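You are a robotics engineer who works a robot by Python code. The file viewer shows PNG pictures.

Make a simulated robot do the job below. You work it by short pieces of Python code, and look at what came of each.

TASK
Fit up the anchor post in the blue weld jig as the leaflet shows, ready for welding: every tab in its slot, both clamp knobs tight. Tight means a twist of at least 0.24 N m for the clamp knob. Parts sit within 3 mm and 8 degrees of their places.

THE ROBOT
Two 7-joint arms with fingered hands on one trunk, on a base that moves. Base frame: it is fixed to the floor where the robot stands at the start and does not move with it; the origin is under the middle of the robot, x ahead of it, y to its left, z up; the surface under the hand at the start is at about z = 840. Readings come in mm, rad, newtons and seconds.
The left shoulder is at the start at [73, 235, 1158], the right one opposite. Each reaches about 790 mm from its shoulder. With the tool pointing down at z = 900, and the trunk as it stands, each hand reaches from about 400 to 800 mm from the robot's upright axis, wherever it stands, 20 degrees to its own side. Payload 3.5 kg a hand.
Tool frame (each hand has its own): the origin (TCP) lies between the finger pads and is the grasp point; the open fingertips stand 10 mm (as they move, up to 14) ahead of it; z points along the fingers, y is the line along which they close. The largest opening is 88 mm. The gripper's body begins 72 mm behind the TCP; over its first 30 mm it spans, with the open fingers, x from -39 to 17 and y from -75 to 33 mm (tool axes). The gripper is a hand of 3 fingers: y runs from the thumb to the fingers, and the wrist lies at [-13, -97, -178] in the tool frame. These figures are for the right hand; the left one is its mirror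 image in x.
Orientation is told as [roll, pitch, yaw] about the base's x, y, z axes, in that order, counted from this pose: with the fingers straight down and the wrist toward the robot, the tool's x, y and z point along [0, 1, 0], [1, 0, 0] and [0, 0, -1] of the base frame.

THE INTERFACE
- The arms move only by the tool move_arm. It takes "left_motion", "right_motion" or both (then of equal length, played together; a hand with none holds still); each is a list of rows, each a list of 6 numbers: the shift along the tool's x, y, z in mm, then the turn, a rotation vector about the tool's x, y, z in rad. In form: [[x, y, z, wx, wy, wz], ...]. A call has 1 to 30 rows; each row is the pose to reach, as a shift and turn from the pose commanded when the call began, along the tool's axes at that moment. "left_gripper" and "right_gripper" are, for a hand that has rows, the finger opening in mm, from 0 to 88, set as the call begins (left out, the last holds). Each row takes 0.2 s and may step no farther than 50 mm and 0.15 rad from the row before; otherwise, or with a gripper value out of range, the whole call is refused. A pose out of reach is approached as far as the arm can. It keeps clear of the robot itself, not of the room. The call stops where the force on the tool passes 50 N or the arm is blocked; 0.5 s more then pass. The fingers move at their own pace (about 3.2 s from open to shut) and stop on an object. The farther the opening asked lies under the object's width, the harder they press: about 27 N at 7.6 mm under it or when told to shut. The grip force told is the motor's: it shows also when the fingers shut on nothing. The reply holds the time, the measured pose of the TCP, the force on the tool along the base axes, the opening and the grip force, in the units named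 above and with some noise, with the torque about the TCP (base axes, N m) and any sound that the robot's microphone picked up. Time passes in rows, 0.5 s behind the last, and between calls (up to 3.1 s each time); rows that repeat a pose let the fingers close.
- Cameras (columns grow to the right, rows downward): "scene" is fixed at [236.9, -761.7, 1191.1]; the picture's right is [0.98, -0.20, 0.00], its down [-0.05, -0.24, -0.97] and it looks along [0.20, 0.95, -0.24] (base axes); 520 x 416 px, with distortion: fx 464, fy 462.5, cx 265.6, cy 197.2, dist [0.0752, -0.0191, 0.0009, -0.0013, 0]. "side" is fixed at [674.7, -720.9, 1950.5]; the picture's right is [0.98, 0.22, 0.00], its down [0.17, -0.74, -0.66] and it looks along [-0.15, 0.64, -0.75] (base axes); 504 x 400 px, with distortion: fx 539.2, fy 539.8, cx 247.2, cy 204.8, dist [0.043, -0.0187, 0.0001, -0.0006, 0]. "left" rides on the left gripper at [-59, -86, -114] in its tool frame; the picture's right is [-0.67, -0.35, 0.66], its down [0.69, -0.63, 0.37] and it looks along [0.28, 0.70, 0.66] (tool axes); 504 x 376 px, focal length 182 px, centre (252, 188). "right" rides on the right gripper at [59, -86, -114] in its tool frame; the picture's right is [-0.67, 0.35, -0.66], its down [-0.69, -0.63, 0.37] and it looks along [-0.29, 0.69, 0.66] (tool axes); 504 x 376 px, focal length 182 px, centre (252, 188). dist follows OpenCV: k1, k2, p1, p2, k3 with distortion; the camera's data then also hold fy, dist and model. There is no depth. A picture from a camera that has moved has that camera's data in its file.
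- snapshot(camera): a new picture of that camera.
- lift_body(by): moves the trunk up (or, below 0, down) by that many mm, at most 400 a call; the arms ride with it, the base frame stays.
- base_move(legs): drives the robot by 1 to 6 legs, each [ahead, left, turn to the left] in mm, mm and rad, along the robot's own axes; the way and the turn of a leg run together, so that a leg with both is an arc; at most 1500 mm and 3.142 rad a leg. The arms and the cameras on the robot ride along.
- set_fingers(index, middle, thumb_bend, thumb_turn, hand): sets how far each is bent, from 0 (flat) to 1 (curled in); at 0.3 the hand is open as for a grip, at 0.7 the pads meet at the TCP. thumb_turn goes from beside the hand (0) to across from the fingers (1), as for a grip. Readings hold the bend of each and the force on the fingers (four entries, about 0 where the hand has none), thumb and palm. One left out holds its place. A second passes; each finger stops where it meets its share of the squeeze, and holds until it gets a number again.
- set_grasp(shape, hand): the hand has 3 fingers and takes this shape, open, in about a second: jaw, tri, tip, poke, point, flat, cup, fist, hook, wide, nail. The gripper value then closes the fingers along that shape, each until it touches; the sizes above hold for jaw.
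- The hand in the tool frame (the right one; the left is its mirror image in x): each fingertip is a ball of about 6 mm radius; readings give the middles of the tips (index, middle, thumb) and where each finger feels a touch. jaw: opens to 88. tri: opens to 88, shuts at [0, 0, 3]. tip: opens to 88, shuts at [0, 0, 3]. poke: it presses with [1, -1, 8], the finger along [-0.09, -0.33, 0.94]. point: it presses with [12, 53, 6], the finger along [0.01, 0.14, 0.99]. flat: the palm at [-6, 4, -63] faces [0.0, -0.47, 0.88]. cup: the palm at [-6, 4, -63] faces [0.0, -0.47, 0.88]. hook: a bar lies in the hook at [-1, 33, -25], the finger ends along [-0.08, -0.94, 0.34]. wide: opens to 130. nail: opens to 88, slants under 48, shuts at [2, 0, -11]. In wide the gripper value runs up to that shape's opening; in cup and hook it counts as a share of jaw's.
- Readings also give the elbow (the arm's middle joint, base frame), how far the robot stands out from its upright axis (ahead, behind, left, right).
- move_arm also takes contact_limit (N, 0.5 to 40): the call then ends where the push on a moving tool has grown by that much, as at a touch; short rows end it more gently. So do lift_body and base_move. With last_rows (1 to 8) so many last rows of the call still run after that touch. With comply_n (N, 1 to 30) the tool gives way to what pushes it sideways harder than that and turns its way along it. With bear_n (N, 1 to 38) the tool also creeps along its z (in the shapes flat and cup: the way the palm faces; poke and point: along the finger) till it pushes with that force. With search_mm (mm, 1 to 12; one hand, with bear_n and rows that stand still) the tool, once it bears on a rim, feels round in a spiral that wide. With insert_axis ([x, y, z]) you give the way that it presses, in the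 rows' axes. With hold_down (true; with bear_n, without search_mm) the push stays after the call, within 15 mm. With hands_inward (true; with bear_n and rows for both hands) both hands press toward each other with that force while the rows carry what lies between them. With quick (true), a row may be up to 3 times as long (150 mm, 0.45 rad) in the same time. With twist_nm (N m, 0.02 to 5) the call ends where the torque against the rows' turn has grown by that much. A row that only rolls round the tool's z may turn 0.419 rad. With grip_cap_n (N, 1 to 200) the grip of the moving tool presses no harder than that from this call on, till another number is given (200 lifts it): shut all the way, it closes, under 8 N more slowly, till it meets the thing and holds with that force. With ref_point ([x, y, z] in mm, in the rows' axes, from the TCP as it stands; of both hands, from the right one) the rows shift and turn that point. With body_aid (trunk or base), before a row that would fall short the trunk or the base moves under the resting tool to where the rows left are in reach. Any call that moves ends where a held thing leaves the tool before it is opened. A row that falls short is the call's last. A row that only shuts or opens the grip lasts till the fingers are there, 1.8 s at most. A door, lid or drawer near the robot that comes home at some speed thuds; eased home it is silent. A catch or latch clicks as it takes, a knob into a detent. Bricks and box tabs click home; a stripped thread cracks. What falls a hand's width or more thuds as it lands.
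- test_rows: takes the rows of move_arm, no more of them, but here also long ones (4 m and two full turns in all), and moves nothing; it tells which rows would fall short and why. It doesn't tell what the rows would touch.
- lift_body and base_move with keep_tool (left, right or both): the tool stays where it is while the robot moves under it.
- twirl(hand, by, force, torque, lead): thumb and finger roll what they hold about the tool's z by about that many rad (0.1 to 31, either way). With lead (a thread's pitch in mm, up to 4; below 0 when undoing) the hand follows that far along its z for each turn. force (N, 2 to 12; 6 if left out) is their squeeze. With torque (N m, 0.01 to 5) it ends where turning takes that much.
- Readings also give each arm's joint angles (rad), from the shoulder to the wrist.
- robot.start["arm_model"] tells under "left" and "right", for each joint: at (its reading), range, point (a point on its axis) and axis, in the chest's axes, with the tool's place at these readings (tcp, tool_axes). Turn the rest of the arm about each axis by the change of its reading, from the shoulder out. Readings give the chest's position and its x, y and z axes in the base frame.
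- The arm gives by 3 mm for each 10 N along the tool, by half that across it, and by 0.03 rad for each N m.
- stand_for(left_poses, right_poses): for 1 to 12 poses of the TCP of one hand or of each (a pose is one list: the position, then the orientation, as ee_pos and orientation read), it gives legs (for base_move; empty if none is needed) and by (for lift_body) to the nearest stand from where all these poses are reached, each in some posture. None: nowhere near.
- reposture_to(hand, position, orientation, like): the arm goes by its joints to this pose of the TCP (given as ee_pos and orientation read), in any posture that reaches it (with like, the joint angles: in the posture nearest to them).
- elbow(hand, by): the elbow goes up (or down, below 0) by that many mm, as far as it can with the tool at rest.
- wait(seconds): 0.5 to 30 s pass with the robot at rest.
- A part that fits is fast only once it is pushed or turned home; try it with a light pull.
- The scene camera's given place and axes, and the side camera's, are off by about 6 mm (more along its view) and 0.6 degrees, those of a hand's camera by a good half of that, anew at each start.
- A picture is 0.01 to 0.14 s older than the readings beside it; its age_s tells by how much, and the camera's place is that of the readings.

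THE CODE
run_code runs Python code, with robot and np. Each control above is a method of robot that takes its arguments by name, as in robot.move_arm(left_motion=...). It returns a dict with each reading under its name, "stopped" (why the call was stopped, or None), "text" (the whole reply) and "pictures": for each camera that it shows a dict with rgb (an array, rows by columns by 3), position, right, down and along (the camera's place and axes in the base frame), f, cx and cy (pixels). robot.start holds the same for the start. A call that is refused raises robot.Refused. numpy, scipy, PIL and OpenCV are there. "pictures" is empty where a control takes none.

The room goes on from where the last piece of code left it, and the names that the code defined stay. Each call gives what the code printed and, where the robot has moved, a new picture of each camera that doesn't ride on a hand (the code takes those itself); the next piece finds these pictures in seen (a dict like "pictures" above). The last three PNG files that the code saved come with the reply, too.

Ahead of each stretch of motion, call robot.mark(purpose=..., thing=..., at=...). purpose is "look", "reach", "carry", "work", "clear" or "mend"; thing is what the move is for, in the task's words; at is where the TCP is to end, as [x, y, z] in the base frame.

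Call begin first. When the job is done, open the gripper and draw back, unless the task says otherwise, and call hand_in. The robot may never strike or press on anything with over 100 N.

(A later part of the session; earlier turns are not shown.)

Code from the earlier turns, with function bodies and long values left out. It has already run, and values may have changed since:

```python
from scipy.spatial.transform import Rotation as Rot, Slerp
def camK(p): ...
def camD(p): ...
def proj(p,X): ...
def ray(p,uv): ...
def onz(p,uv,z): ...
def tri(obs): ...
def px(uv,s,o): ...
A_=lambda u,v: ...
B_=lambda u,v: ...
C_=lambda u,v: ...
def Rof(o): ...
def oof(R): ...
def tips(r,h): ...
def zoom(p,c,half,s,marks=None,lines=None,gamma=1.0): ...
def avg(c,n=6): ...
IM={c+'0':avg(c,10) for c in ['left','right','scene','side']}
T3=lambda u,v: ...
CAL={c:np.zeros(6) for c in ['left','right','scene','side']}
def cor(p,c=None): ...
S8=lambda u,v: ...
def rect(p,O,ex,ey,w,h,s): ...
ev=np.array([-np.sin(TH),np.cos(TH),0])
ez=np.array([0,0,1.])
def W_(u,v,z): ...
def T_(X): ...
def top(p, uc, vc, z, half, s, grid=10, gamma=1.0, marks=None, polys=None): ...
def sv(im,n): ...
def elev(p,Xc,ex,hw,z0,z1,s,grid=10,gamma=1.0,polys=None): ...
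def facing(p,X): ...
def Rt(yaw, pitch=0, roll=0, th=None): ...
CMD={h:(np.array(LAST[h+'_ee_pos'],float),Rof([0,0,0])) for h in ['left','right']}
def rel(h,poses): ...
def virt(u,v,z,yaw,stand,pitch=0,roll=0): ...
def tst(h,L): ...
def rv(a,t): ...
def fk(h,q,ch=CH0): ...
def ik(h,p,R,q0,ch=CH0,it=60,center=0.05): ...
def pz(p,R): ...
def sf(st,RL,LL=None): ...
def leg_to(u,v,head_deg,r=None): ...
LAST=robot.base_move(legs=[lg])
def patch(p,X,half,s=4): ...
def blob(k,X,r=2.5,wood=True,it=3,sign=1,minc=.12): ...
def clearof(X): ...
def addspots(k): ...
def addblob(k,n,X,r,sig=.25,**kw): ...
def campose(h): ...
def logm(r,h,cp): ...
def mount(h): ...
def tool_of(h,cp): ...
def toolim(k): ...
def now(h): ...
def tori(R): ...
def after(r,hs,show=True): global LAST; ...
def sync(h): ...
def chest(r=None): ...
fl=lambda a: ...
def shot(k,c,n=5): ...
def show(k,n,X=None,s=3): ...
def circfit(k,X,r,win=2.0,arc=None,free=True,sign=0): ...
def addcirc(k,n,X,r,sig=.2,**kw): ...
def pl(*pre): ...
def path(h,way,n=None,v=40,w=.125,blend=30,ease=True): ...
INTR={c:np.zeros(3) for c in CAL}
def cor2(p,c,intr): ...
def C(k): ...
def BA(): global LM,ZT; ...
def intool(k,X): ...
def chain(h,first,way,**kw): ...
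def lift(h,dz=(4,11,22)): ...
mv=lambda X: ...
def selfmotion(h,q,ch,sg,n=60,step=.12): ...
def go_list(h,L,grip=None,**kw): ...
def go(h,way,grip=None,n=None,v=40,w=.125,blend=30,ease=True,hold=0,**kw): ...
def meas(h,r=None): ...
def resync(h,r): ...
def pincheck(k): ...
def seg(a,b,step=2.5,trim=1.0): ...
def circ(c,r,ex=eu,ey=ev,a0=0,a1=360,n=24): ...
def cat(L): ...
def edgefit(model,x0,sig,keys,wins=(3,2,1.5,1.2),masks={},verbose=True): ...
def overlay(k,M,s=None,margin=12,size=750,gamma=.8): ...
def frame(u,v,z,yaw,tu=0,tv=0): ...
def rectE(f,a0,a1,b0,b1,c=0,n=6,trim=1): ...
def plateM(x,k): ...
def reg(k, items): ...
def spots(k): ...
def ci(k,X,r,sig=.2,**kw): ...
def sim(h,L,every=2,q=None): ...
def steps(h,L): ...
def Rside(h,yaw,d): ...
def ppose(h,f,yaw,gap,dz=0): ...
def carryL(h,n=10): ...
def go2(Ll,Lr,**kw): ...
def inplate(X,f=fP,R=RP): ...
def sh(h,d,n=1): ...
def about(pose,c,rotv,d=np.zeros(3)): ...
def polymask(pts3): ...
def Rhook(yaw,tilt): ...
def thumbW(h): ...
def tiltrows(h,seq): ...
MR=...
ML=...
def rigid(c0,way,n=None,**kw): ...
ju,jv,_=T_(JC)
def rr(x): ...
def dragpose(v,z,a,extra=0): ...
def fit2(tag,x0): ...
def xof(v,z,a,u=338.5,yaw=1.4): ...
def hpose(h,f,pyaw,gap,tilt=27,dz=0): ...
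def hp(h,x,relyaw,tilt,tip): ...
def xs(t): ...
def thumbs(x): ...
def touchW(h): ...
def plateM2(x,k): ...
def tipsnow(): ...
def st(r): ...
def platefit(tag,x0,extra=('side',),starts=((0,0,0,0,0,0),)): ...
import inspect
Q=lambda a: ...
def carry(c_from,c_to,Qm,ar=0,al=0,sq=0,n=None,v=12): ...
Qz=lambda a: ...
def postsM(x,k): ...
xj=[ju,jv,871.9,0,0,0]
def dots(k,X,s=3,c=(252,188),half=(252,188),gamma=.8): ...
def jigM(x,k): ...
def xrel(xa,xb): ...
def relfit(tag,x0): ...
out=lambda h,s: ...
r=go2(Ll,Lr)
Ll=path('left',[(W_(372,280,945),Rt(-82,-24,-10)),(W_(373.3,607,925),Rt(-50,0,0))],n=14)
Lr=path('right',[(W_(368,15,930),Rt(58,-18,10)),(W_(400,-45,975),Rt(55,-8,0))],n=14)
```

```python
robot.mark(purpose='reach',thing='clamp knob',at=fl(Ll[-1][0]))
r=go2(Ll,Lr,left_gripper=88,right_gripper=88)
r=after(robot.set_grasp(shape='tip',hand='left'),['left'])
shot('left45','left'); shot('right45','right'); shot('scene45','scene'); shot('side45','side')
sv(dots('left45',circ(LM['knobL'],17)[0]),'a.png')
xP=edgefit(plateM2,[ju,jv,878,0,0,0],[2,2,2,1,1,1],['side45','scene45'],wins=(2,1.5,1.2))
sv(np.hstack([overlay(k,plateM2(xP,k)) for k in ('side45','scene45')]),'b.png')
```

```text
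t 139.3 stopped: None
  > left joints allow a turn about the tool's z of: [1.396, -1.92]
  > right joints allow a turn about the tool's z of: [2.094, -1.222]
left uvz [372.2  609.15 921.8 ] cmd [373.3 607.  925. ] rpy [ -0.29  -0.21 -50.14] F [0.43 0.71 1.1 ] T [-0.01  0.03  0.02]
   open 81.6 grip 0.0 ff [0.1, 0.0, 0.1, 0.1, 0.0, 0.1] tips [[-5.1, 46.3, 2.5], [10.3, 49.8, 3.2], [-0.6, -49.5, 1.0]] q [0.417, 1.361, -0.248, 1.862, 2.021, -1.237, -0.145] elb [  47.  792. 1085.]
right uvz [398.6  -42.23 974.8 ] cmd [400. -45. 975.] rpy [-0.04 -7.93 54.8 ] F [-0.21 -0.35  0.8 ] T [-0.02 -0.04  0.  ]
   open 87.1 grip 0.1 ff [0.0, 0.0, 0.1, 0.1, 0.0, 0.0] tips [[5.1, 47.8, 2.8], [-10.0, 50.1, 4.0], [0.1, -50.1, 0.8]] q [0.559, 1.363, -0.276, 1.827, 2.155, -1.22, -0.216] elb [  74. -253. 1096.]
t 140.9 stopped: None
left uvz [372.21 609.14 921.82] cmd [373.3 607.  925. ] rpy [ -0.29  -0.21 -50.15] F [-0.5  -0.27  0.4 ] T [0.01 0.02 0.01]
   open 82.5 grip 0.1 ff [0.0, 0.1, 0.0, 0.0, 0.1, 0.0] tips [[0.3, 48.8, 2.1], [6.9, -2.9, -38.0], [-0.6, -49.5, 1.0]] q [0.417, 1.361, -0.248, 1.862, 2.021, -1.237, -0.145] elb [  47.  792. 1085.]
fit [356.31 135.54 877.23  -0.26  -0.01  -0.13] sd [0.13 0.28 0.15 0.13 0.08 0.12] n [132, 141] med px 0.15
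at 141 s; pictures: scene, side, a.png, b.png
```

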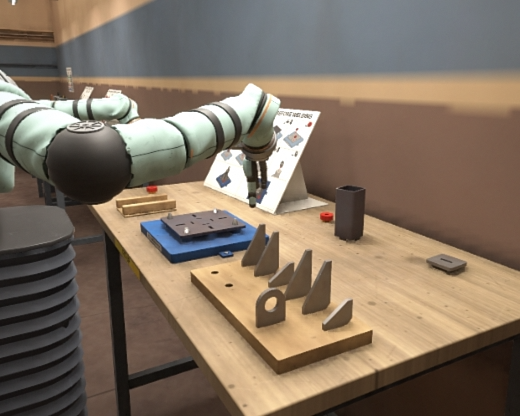

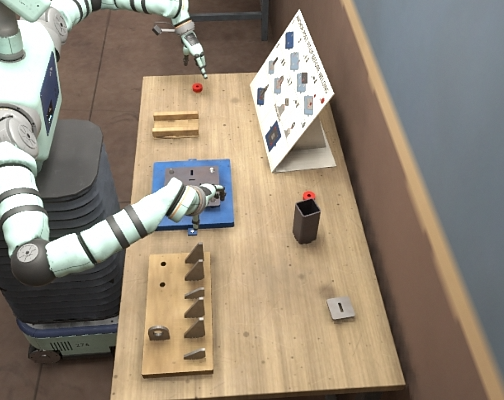

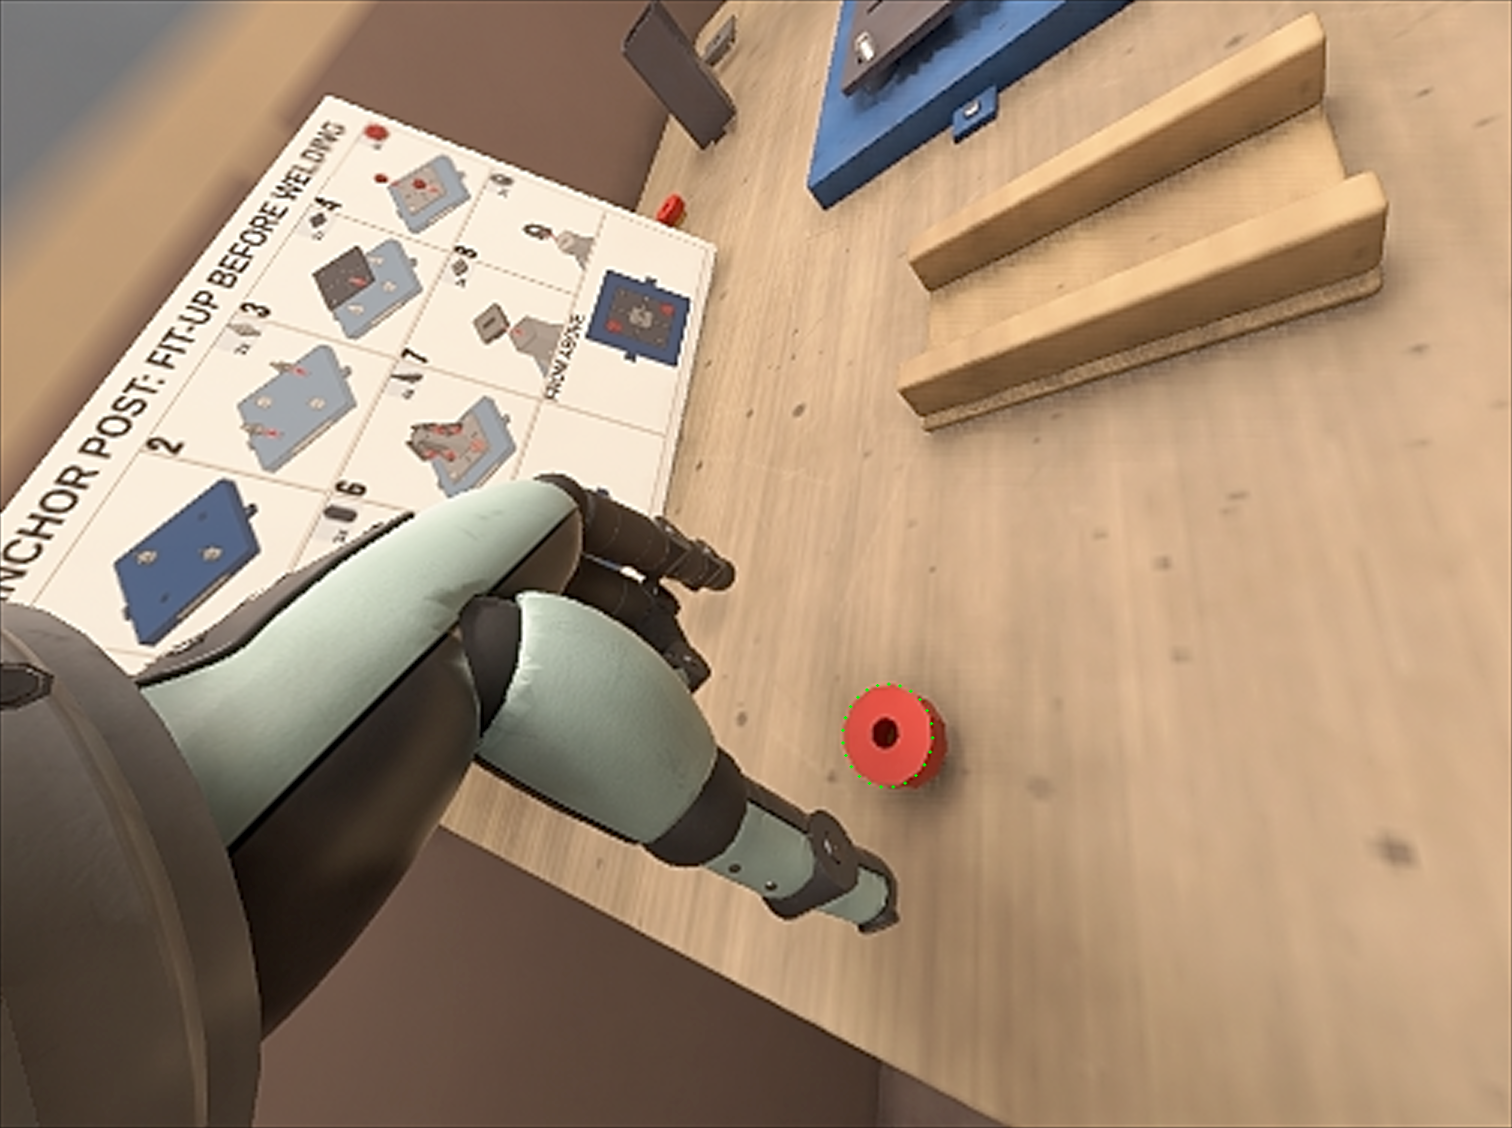

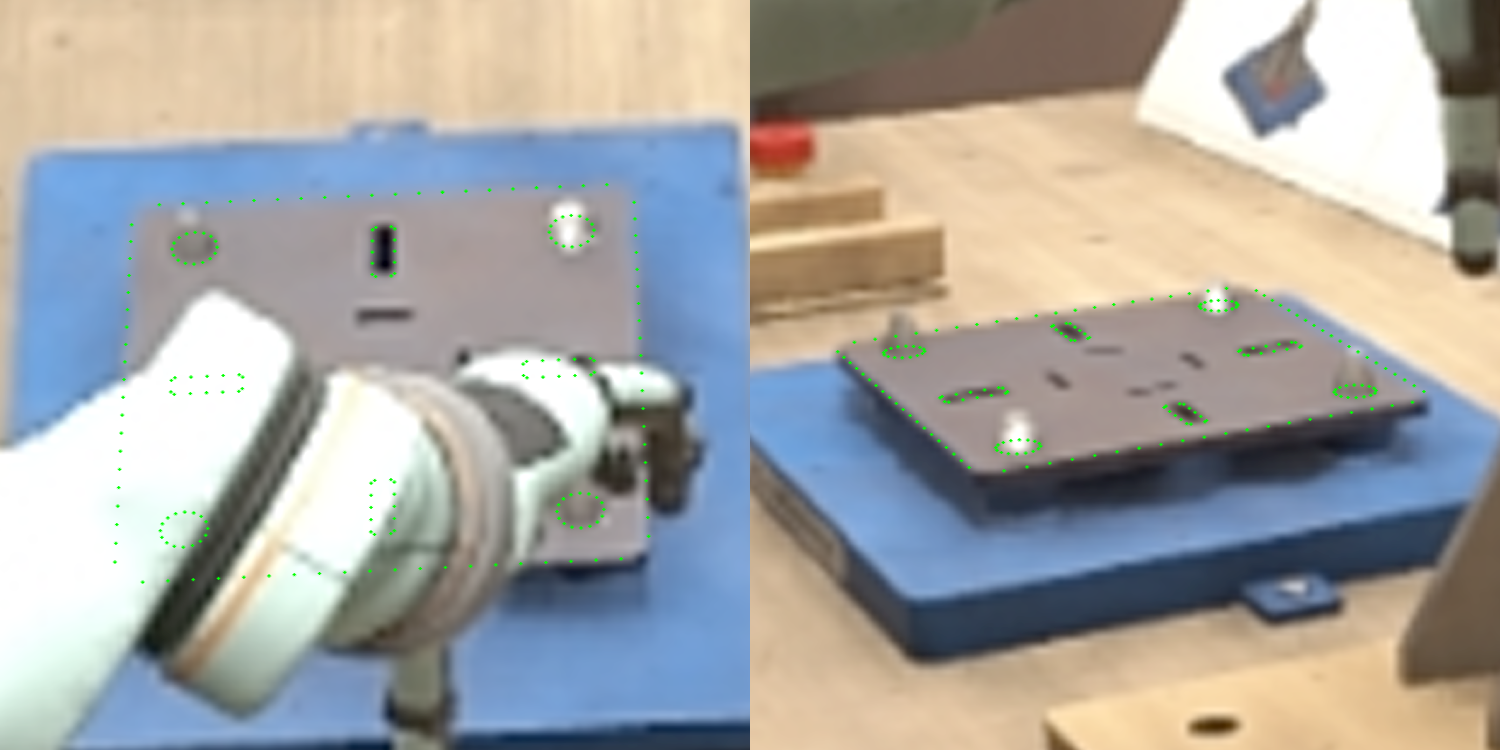

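```python
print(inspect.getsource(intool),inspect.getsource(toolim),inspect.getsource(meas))
c=circfit('left45',LM['knobL'],4.5,win=1.5); print(T_(c[0]),c[1:],intool('left45',c[0]),T_(toolim('left45')[0]))
c2_=circfit('left45',LM['knobL'],17,win=1.5); print(T_(c2_[0]),c2_[1:])
kn=(c[0]+c2_[0])/2
tgt=np.r_[kn[:2],860.5]
robot.mark(purpose='reach',thing='clamp knob',at=fl(tgt))
r=go('left',[(tgt,Rt(-50))],grip=50,n=6,grip_cap_n=8)
shot('left46','left')
sv(dots('left46',np.vstack([circ(kn,17)[0],circ(kn,4.5)[0]]),8,(275,235),(80,70)),'a.png')
c=circfit('left46',kn,17,win=2.5); print(T_(c[0]),c[1:],intool('left46',c[0]),T_(toolim('left46')[0]))
```

```text
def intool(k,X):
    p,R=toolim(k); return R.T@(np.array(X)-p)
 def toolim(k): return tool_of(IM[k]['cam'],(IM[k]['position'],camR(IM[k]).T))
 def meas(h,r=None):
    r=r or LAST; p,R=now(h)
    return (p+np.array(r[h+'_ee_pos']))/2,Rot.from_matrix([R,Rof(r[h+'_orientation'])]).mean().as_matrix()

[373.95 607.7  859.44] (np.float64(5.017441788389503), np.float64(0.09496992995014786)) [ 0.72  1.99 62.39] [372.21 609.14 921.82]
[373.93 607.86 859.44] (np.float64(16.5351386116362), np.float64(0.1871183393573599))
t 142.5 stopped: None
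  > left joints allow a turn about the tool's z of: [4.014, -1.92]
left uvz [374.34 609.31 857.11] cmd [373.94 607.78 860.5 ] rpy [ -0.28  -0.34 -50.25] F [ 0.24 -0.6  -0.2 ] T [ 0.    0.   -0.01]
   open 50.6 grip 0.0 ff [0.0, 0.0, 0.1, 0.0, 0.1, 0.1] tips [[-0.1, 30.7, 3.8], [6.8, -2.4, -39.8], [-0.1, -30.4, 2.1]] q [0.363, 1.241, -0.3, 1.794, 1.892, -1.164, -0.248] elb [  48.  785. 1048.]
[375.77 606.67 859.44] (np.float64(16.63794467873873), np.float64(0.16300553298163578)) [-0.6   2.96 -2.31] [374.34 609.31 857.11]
at 142 s; pictures: scene, side, a.png
```

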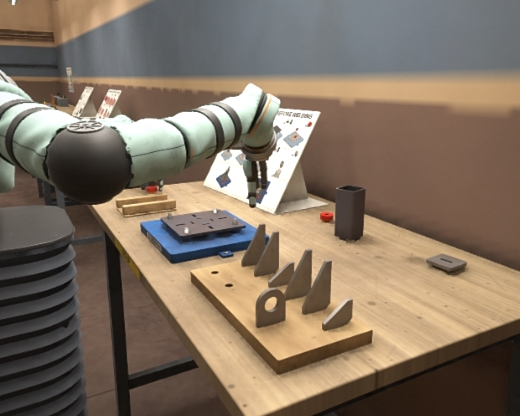

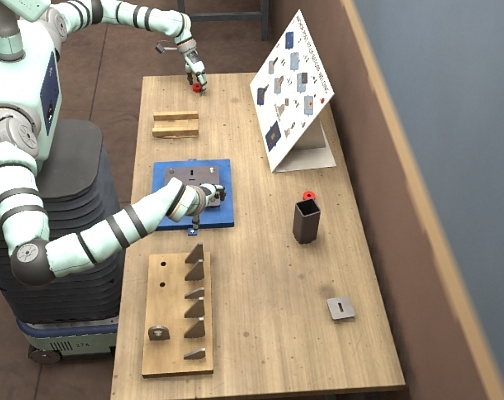

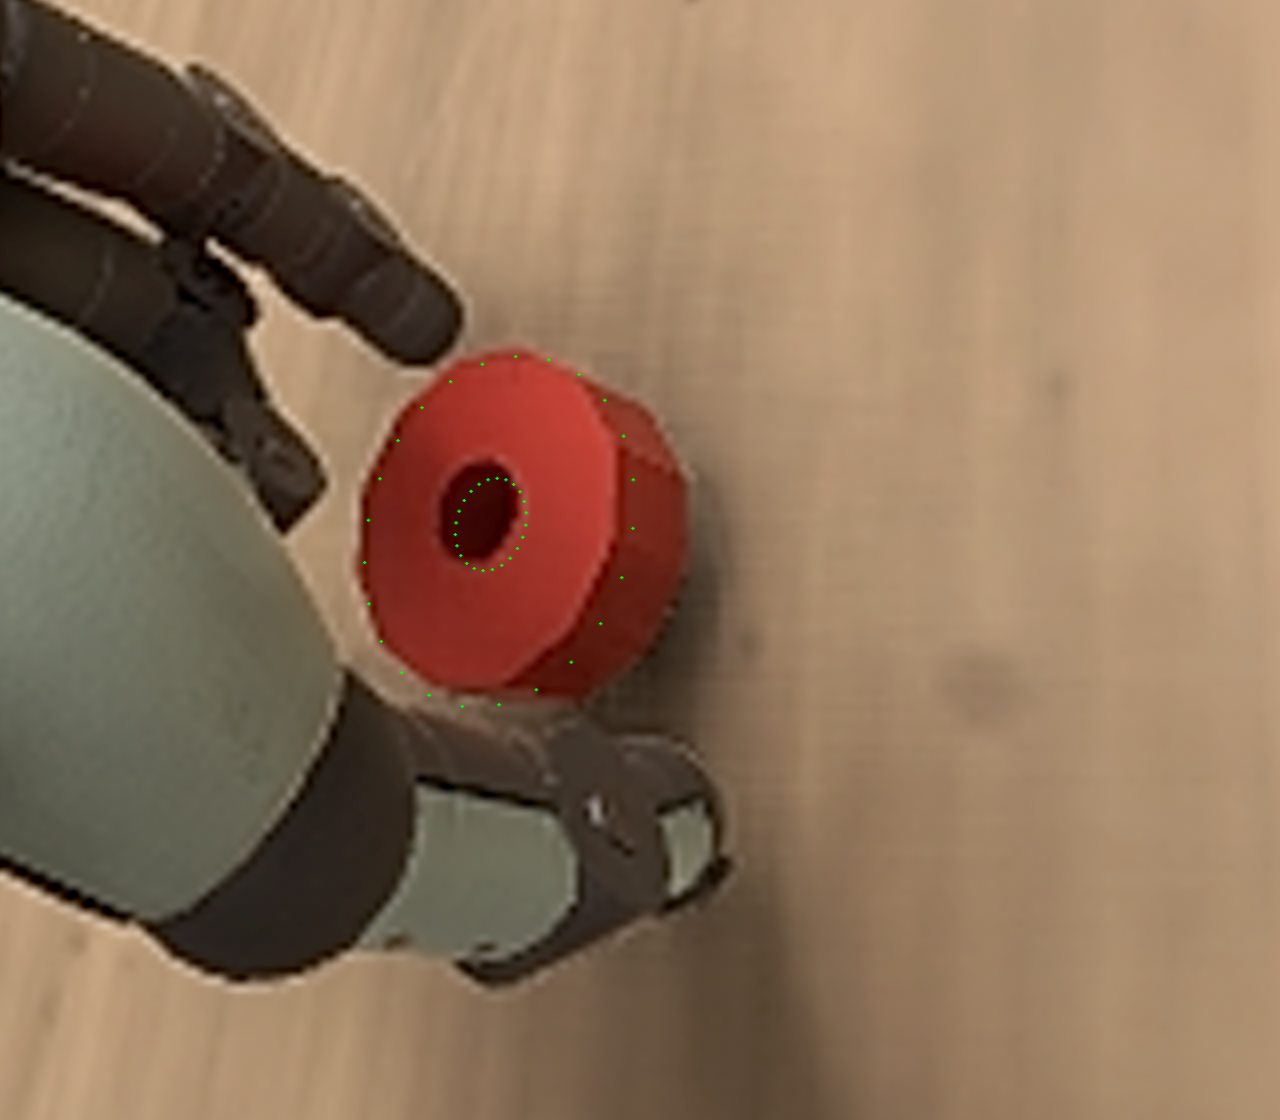

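```python
print(T_(LAST['left_ee_pos']),tori(Rof(LAST['left_orientation'])))
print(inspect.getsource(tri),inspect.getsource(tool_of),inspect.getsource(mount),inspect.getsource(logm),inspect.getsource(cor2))
a=circfit('left45',LM['knobL'],5,win=1.5)[0]; b=circfit('left46',c[0],5,win=1.5)[0]
print(tri([(C('left45'),proj(C('left45'),a)),(C('left46'),proj(C('left46'),b))]))
print(CAL)
```

```text
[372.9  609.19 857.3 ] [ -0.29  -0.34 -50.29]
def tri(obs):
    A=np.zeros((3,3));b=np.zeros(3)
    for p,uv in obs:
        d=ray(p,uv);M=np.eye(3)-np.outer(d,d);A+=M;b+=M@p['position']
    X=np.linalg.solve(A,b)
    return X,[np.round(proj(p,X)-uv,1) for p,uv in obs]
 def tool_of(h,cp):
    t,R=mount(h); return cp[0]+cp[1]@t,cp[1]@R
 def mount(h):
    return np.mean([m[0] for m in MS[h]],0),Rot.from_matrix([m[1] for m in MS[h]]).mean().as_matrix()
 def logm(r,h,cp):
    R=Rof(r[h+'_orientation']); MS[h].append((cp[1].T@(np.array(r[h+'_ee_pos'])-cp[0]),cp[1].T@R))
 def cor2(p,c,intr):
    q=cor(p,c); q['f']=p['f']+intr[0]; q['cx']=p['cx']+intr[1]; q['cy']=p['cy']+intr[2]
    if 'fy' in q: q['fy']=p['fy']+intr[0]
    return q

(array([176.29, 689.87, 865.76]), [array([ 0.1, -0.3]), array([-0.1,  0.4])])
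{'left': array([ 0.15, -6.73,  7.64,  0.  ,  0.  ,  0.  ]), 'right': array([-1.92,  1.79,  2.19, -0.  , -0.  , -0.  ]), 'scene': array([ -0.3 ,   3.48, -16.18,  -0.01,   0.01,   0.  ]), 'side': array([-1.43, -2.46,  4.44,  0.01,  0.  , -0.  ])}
at 142 s; pictures: none, as the robot has not moved
```

```python
for h in ('left','right'): CMD[h]=meas(h); print(h,T_(CMD[h][0]),tori(CMD[h][1]))
def tipdots(k,r=6):
    p,R=toolim(k); out=[]
    for t in IM[k]['S'][IM[k]['cam']+'_fingertips']:
        X=p+R@t; d=X-C(k)['position']; d/=np.linalg.norm(d); a=np.cross(d,ez); a/=np.linalg.norm(a)
        out.append(circ(X,r,a,np.cross(d,a))[0])
    return np.vstack(out)
sv(dots('left46',tipdots('left46'),8,(275,235),(80,70)),'a.png')
print(INTR)
```

```text
left [373.62 609.25 857.2 ] [ -0.28  -0.34 -50.27]
right [399.03 -42.5  975.26] [-0.02 -8.01 54.77]
{'left': array([0.08, 0.03, 0.3 ]), 'right': array([0.08, 0.03, 0.3 ]), 'scene': array([0., 0., 0.]), 'side': array([0., 0., 0.])}
at 142 s; pictures: a.png
```

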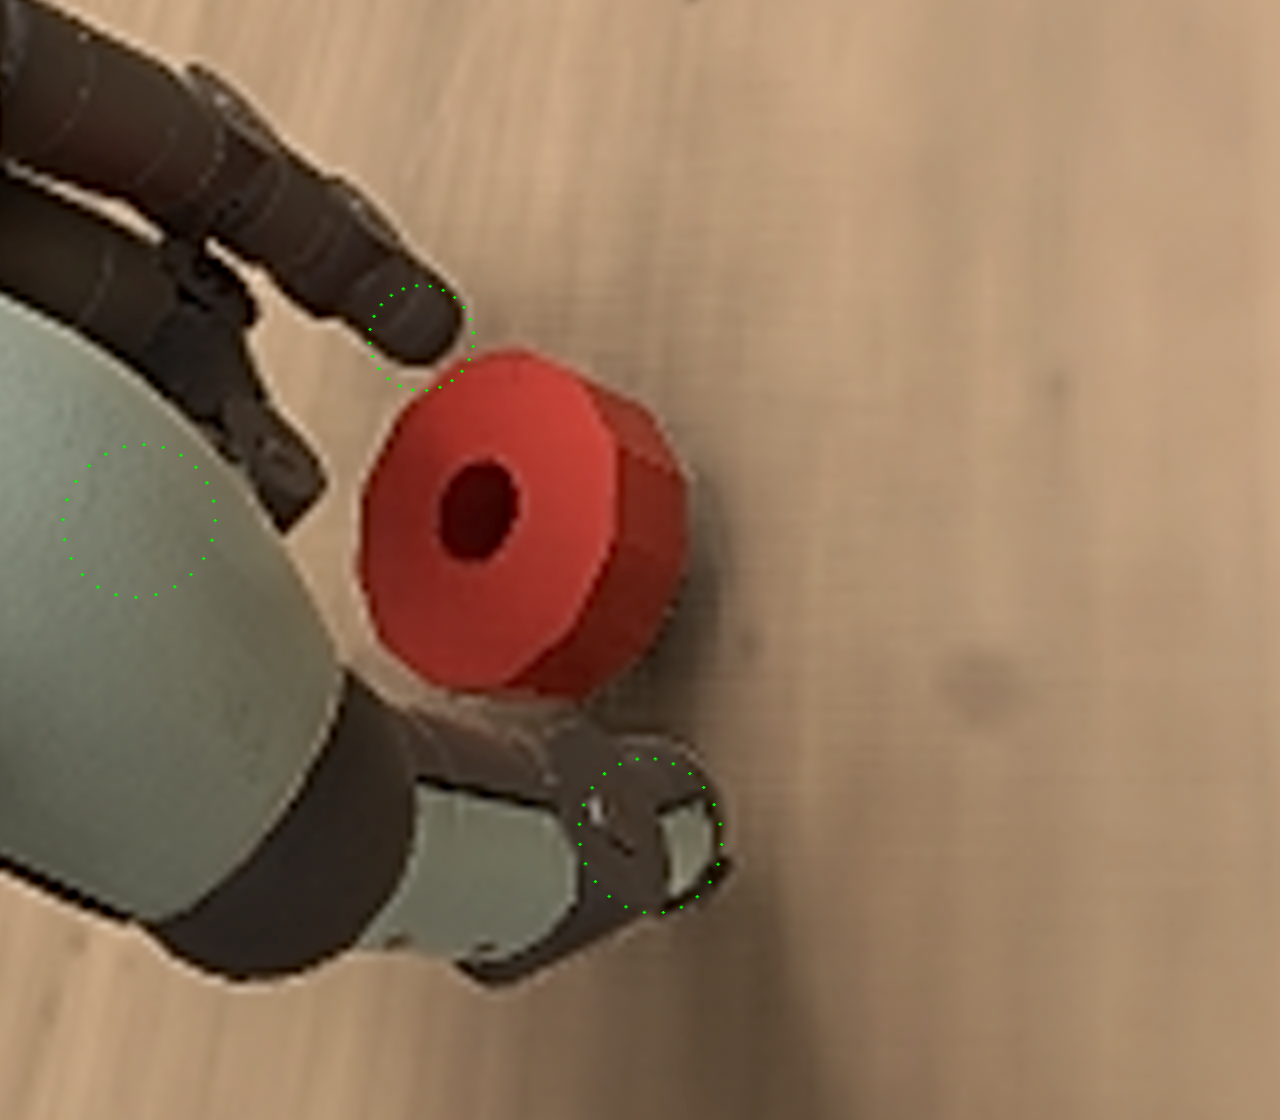

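```python
p,R=CMD['left']; tgt=p+R@np.array([-.2,1.8,0])
robot.mark(purpose='reach',thing='clamp knob',at=fl(tgt))
r=go_list('left',[(tgt,Rt(-50.27))]*3,grip=0,grip_cap_n=8)
shot('left47','left')
sv(dots('left47',tipdots('left47'),8,(275,235),(80,70)),'a.png')
c=circfit('left47',c[0],17,win=2.5); print(T_(c[0]),c[1:],intool('left47',c[0]))
```

```text
t 143.5 stopped: None
  > left_mean force: [0.42, 0.02, 0.02]
  > left_touch: [[0.3, 16.1, 3.4], -, [0.4, -17.5, 2.4]]
  > right_mean force: [-0.34, -0.24, 0.18]
  > left joints allow a turn about the tool's z of: [4.014, -1.92]
left uvz [373.63 607.16 856.08] cmd [374.62 607.74 857.22] rpy [  0.09  -0.06 -50.19] F [-0.5  -0.27  0.  ] T [-0.    0.02 -0.02]
   open 28.0 grip 1.5 ff [1.3, 0.1, 0.0, 0.0, 1.3, 0.0] tips [[0.2, 19.9, 3.2], [7.2, -2.9, -39.6], [-0.5, -23.1, 3.0]] q [0.368, 1.239, -0.309, 1.801, 1.874, -1.162, -0.234] elb [  48.  780. 1048.]
[374.03 606.07 859.44] (np.float64(16.46419870307858), np.float64(0.29275942752861184)) [-0.38  1.1  -3.35]
at 143 s; pictures: scene, side, a.png
```

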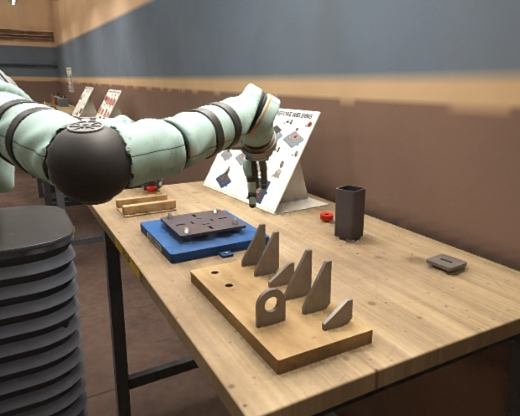

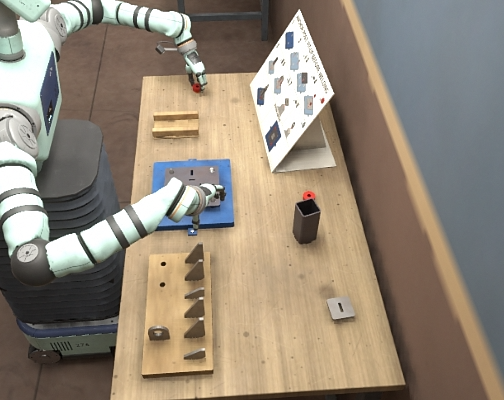

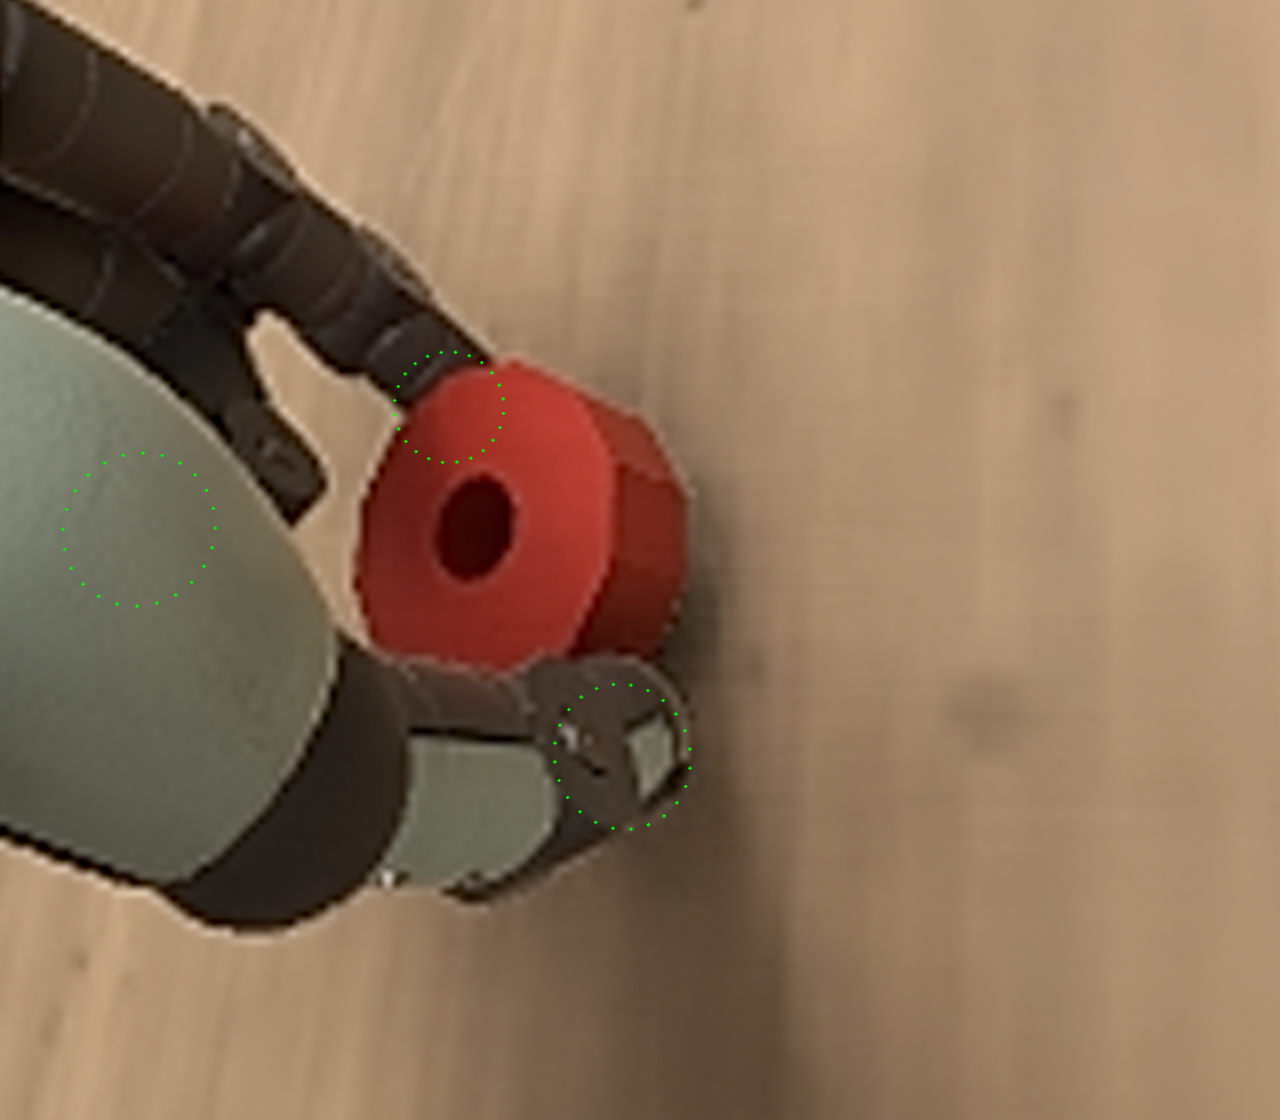

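```python
sNR=W_(299.7,78.5,887); Rk=Rt(-52)
first=[CMD['left']]+lift('left',(3,9,20))
L=chain('left',first,[(W_(368,570,930),Rk),(W_(303,105,930),Rk),(sNR+26*ez+Rk@np.array([0,.7,0]),Rk)])
sim('left',L,5)
robot.mark(purpose='carry',thing='clamp knob',at=fl(L[-1][0]))
r=go_list('left',L)
print(T_(r['left_ee_pos']))
for c_ in ('left','right','scene','side'): shot(c_+'48',c_)
Xs=np.vstack([circ(sNR,4)[0],plateM2([ju,jv,877.9,0,0,0],'left48')[0]])
sv(dots('left48',Xs),'a.png'); sv(dots('right48',Xs),'b.png')
```

```text
0 [ 0.39  1.23 -0.32  1.78  1.88 -1.17 -0.23] 0.000 [  50.  782. 1045.]
5 [ 0.46  1.31 -0.32  1.89  1.93 -1.22 -0.1 ] 0.000 [  59.  788. 1073.]
10 [ 0.83  1.06 -0.65  2.18  1.57 -1.39  0.62] 0.000 [ 149.  734. 1049.]
15 [ 1.15  0.53 -0.96  2.05  1.33 -1.64  1.14] 0.000 [ 244.  581. 1027.]
20 [ 1.29  0.1  -1.08  1.65  1.17 -1.61  1.22] 0.000 [ 249.  443. 1029.]
t 148.9 stopped: None
  > left_touch: [[-0.7, 14.6, 4.1], -, [0.1, -17.7, 2.9]]
  > left joints allow a turn about the tool's z of: [1.745, -1.047]
left uvz [303.3   79.65 910.34] cmd [300.13  77.95 913.  ] rpy [  0.29   0.11 -51.58] F [-0.69 -0.21  0.3 ] T [-0.    0.02 -0.02]
   open 24.7 grip 8.3 ff [8.0, 0.0, 0.0, 0.0, 7.9, 0.1] tips [[-0.2, 18.5, 3.3], [6.9, -1.8, -49.0], [-0.2, -22.4, 2.6]] q [1.285, 0.105, -1.082, 1.677, 1.161, -1.637, 1.237] elb [ 250.  446. 1025.]
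[302.46  79.86 910.3 ]
at 149 s; pictures: scene, side, a.png, b.png
```

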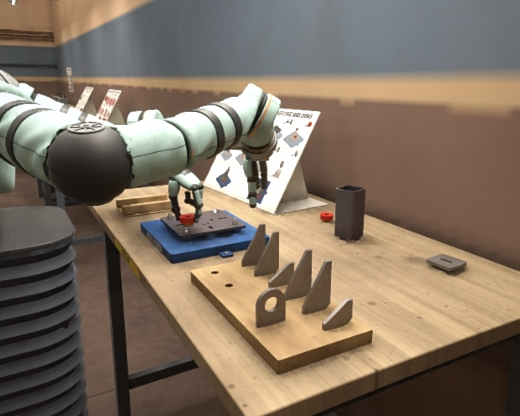

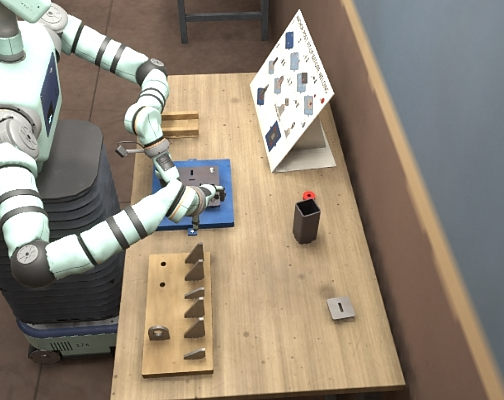

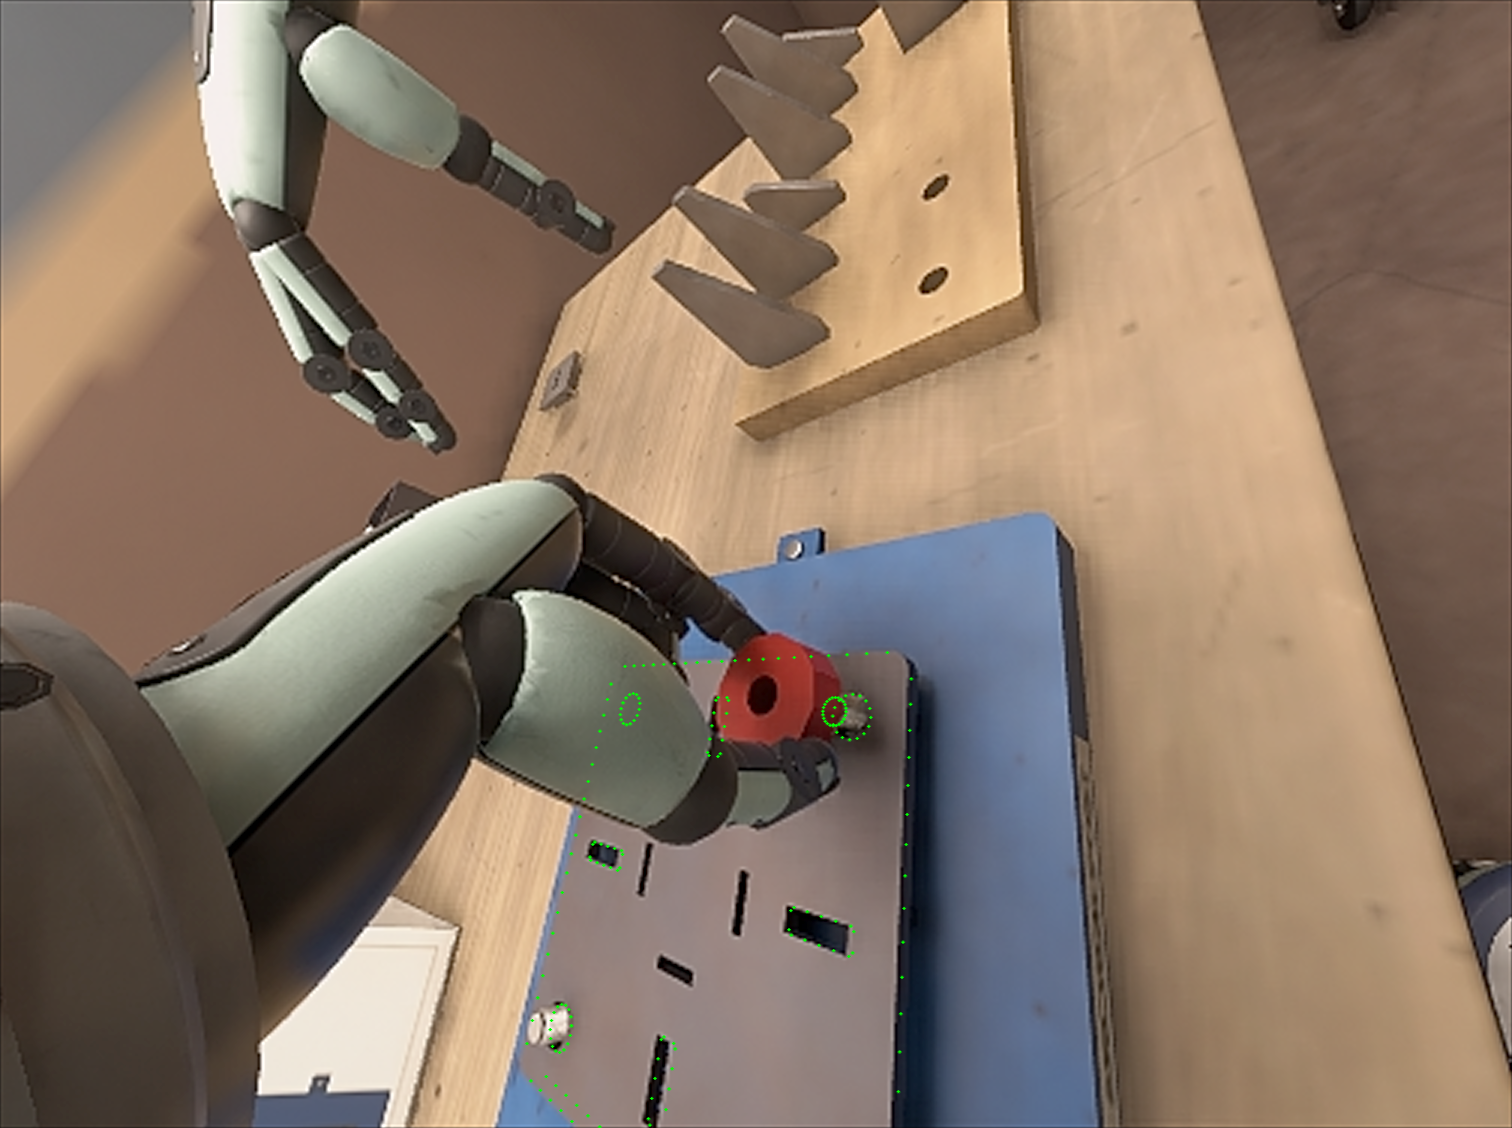

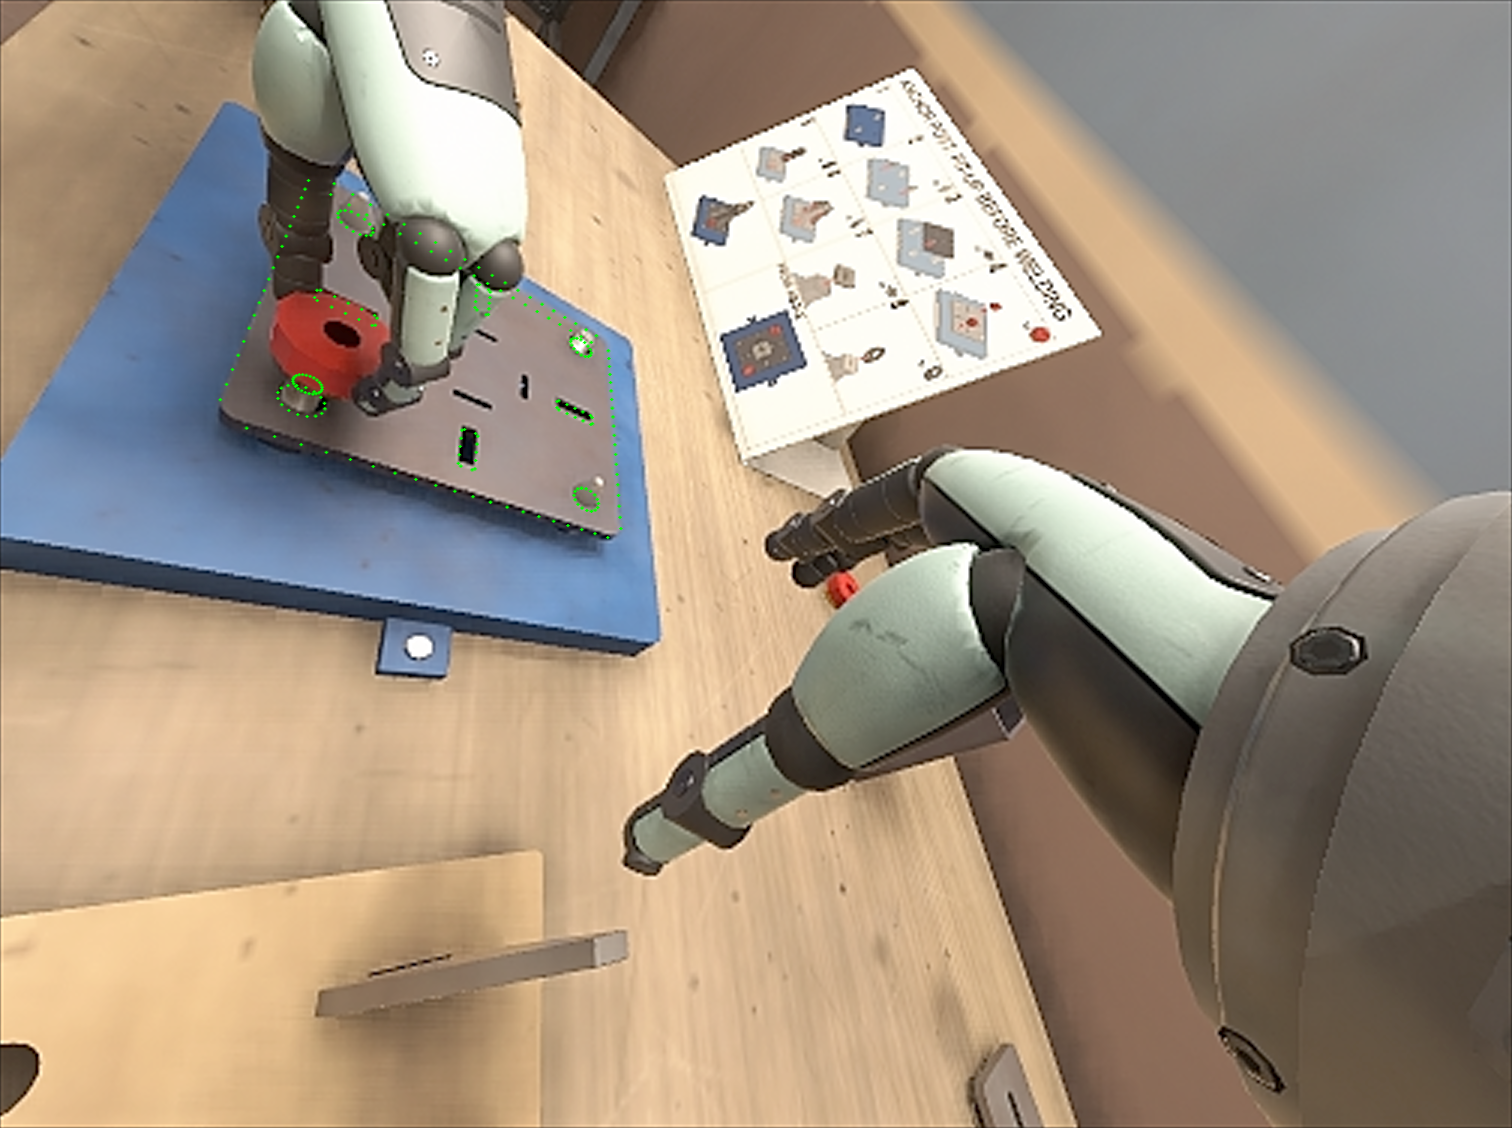

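```python
def truecmd(h,n=14,setit=True):
    rng=np.random.default_rng(0); A=[];B=[]
    t=np.array(LAST[h+'_fingertips'])
    for i in range(n):
        d=rng.normal(size=3) if i%2==0 else -d+rng.normal(size=3); d*=900/np.linalg.norm(d)
        r=robot.test_rows(**{h+'_motion':[list(d)+[0,0,0]]})
        A.append(d+t); B.append(np.array(r[h+' fingertips at the last pose, as now bent (base frame)']))
    A=np.vstack(A);B=np.vstack(B); R=Rot.align_vectors(B-B.mean(0),A-A.mean(0))[0].as_matrix(); p=B.mean(0)-R@A.mean(0)
    e=np.sqrt(np.mean((A@R.T+p-B)**2))
    print(h,'true cmd',T_(p),tori(R),'rms %.2f'%e,'| mine',T_(CMD[h][0]),tori(CMD[h][1]))
    if setit and e<.6: CMD[h]=(p,R)
import time; t0=time.time()
truecmd('left',6); print(time.time()-t0)
```

```text
left true cmd [303.05  77.68 911.2 ] [  0.25   0.12 -51.72] rms 0.35 | mine [300.13  77.95 913.  ] [  0.   0. -52.]
9.815799236297607
at 149 s; pictures: scene, side
```

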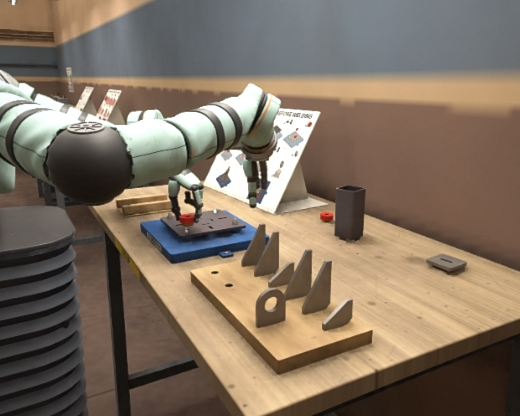

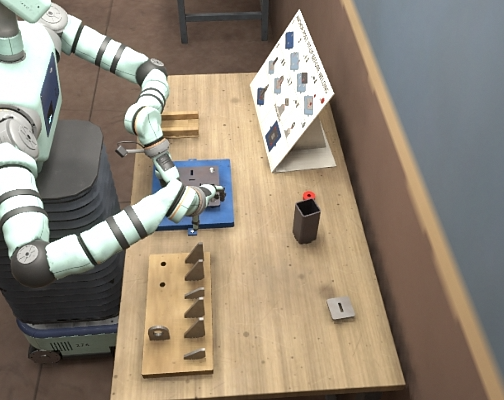

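```python
truecmd('right',6)
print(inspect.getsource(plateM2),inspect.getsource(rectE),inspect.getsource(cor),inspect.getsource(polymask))
```

```text
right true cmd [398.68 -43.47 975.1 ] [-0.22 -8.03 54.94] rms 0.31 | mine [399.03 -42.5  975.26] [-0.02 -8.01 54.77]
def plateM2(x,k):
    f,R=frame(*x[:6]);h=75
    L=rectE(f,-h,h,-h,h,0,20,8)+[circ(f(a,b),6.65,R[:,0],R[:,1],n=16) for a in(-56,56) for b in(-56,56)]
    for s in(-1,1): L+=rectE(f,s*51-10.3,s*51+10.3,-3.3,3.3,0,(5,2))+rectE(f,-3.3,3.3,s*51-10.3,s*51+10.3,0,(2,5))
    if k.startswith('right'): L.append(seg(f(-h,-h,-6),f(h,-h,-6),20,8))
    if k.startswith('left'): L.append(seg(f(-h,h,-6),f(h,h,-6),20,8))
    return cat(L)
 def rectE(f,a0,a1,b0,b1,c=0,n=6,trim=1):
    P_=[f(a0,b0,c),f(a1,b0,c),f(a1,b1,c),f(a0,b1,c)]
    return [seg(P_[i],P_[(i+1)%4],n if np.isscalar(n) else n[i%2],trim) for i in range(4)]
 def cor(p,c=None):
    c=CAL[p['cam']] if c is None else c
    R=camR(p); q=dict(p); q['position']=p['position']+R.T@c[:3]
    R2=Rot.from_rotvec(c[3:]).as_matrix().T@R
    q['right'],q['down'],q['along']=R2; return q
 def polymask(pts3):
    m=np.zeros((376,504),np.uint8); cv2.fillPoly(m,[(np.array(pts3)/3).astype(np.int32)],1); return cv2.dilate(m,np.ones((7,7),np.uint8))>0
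at 149 s; pictures: scene, side
```

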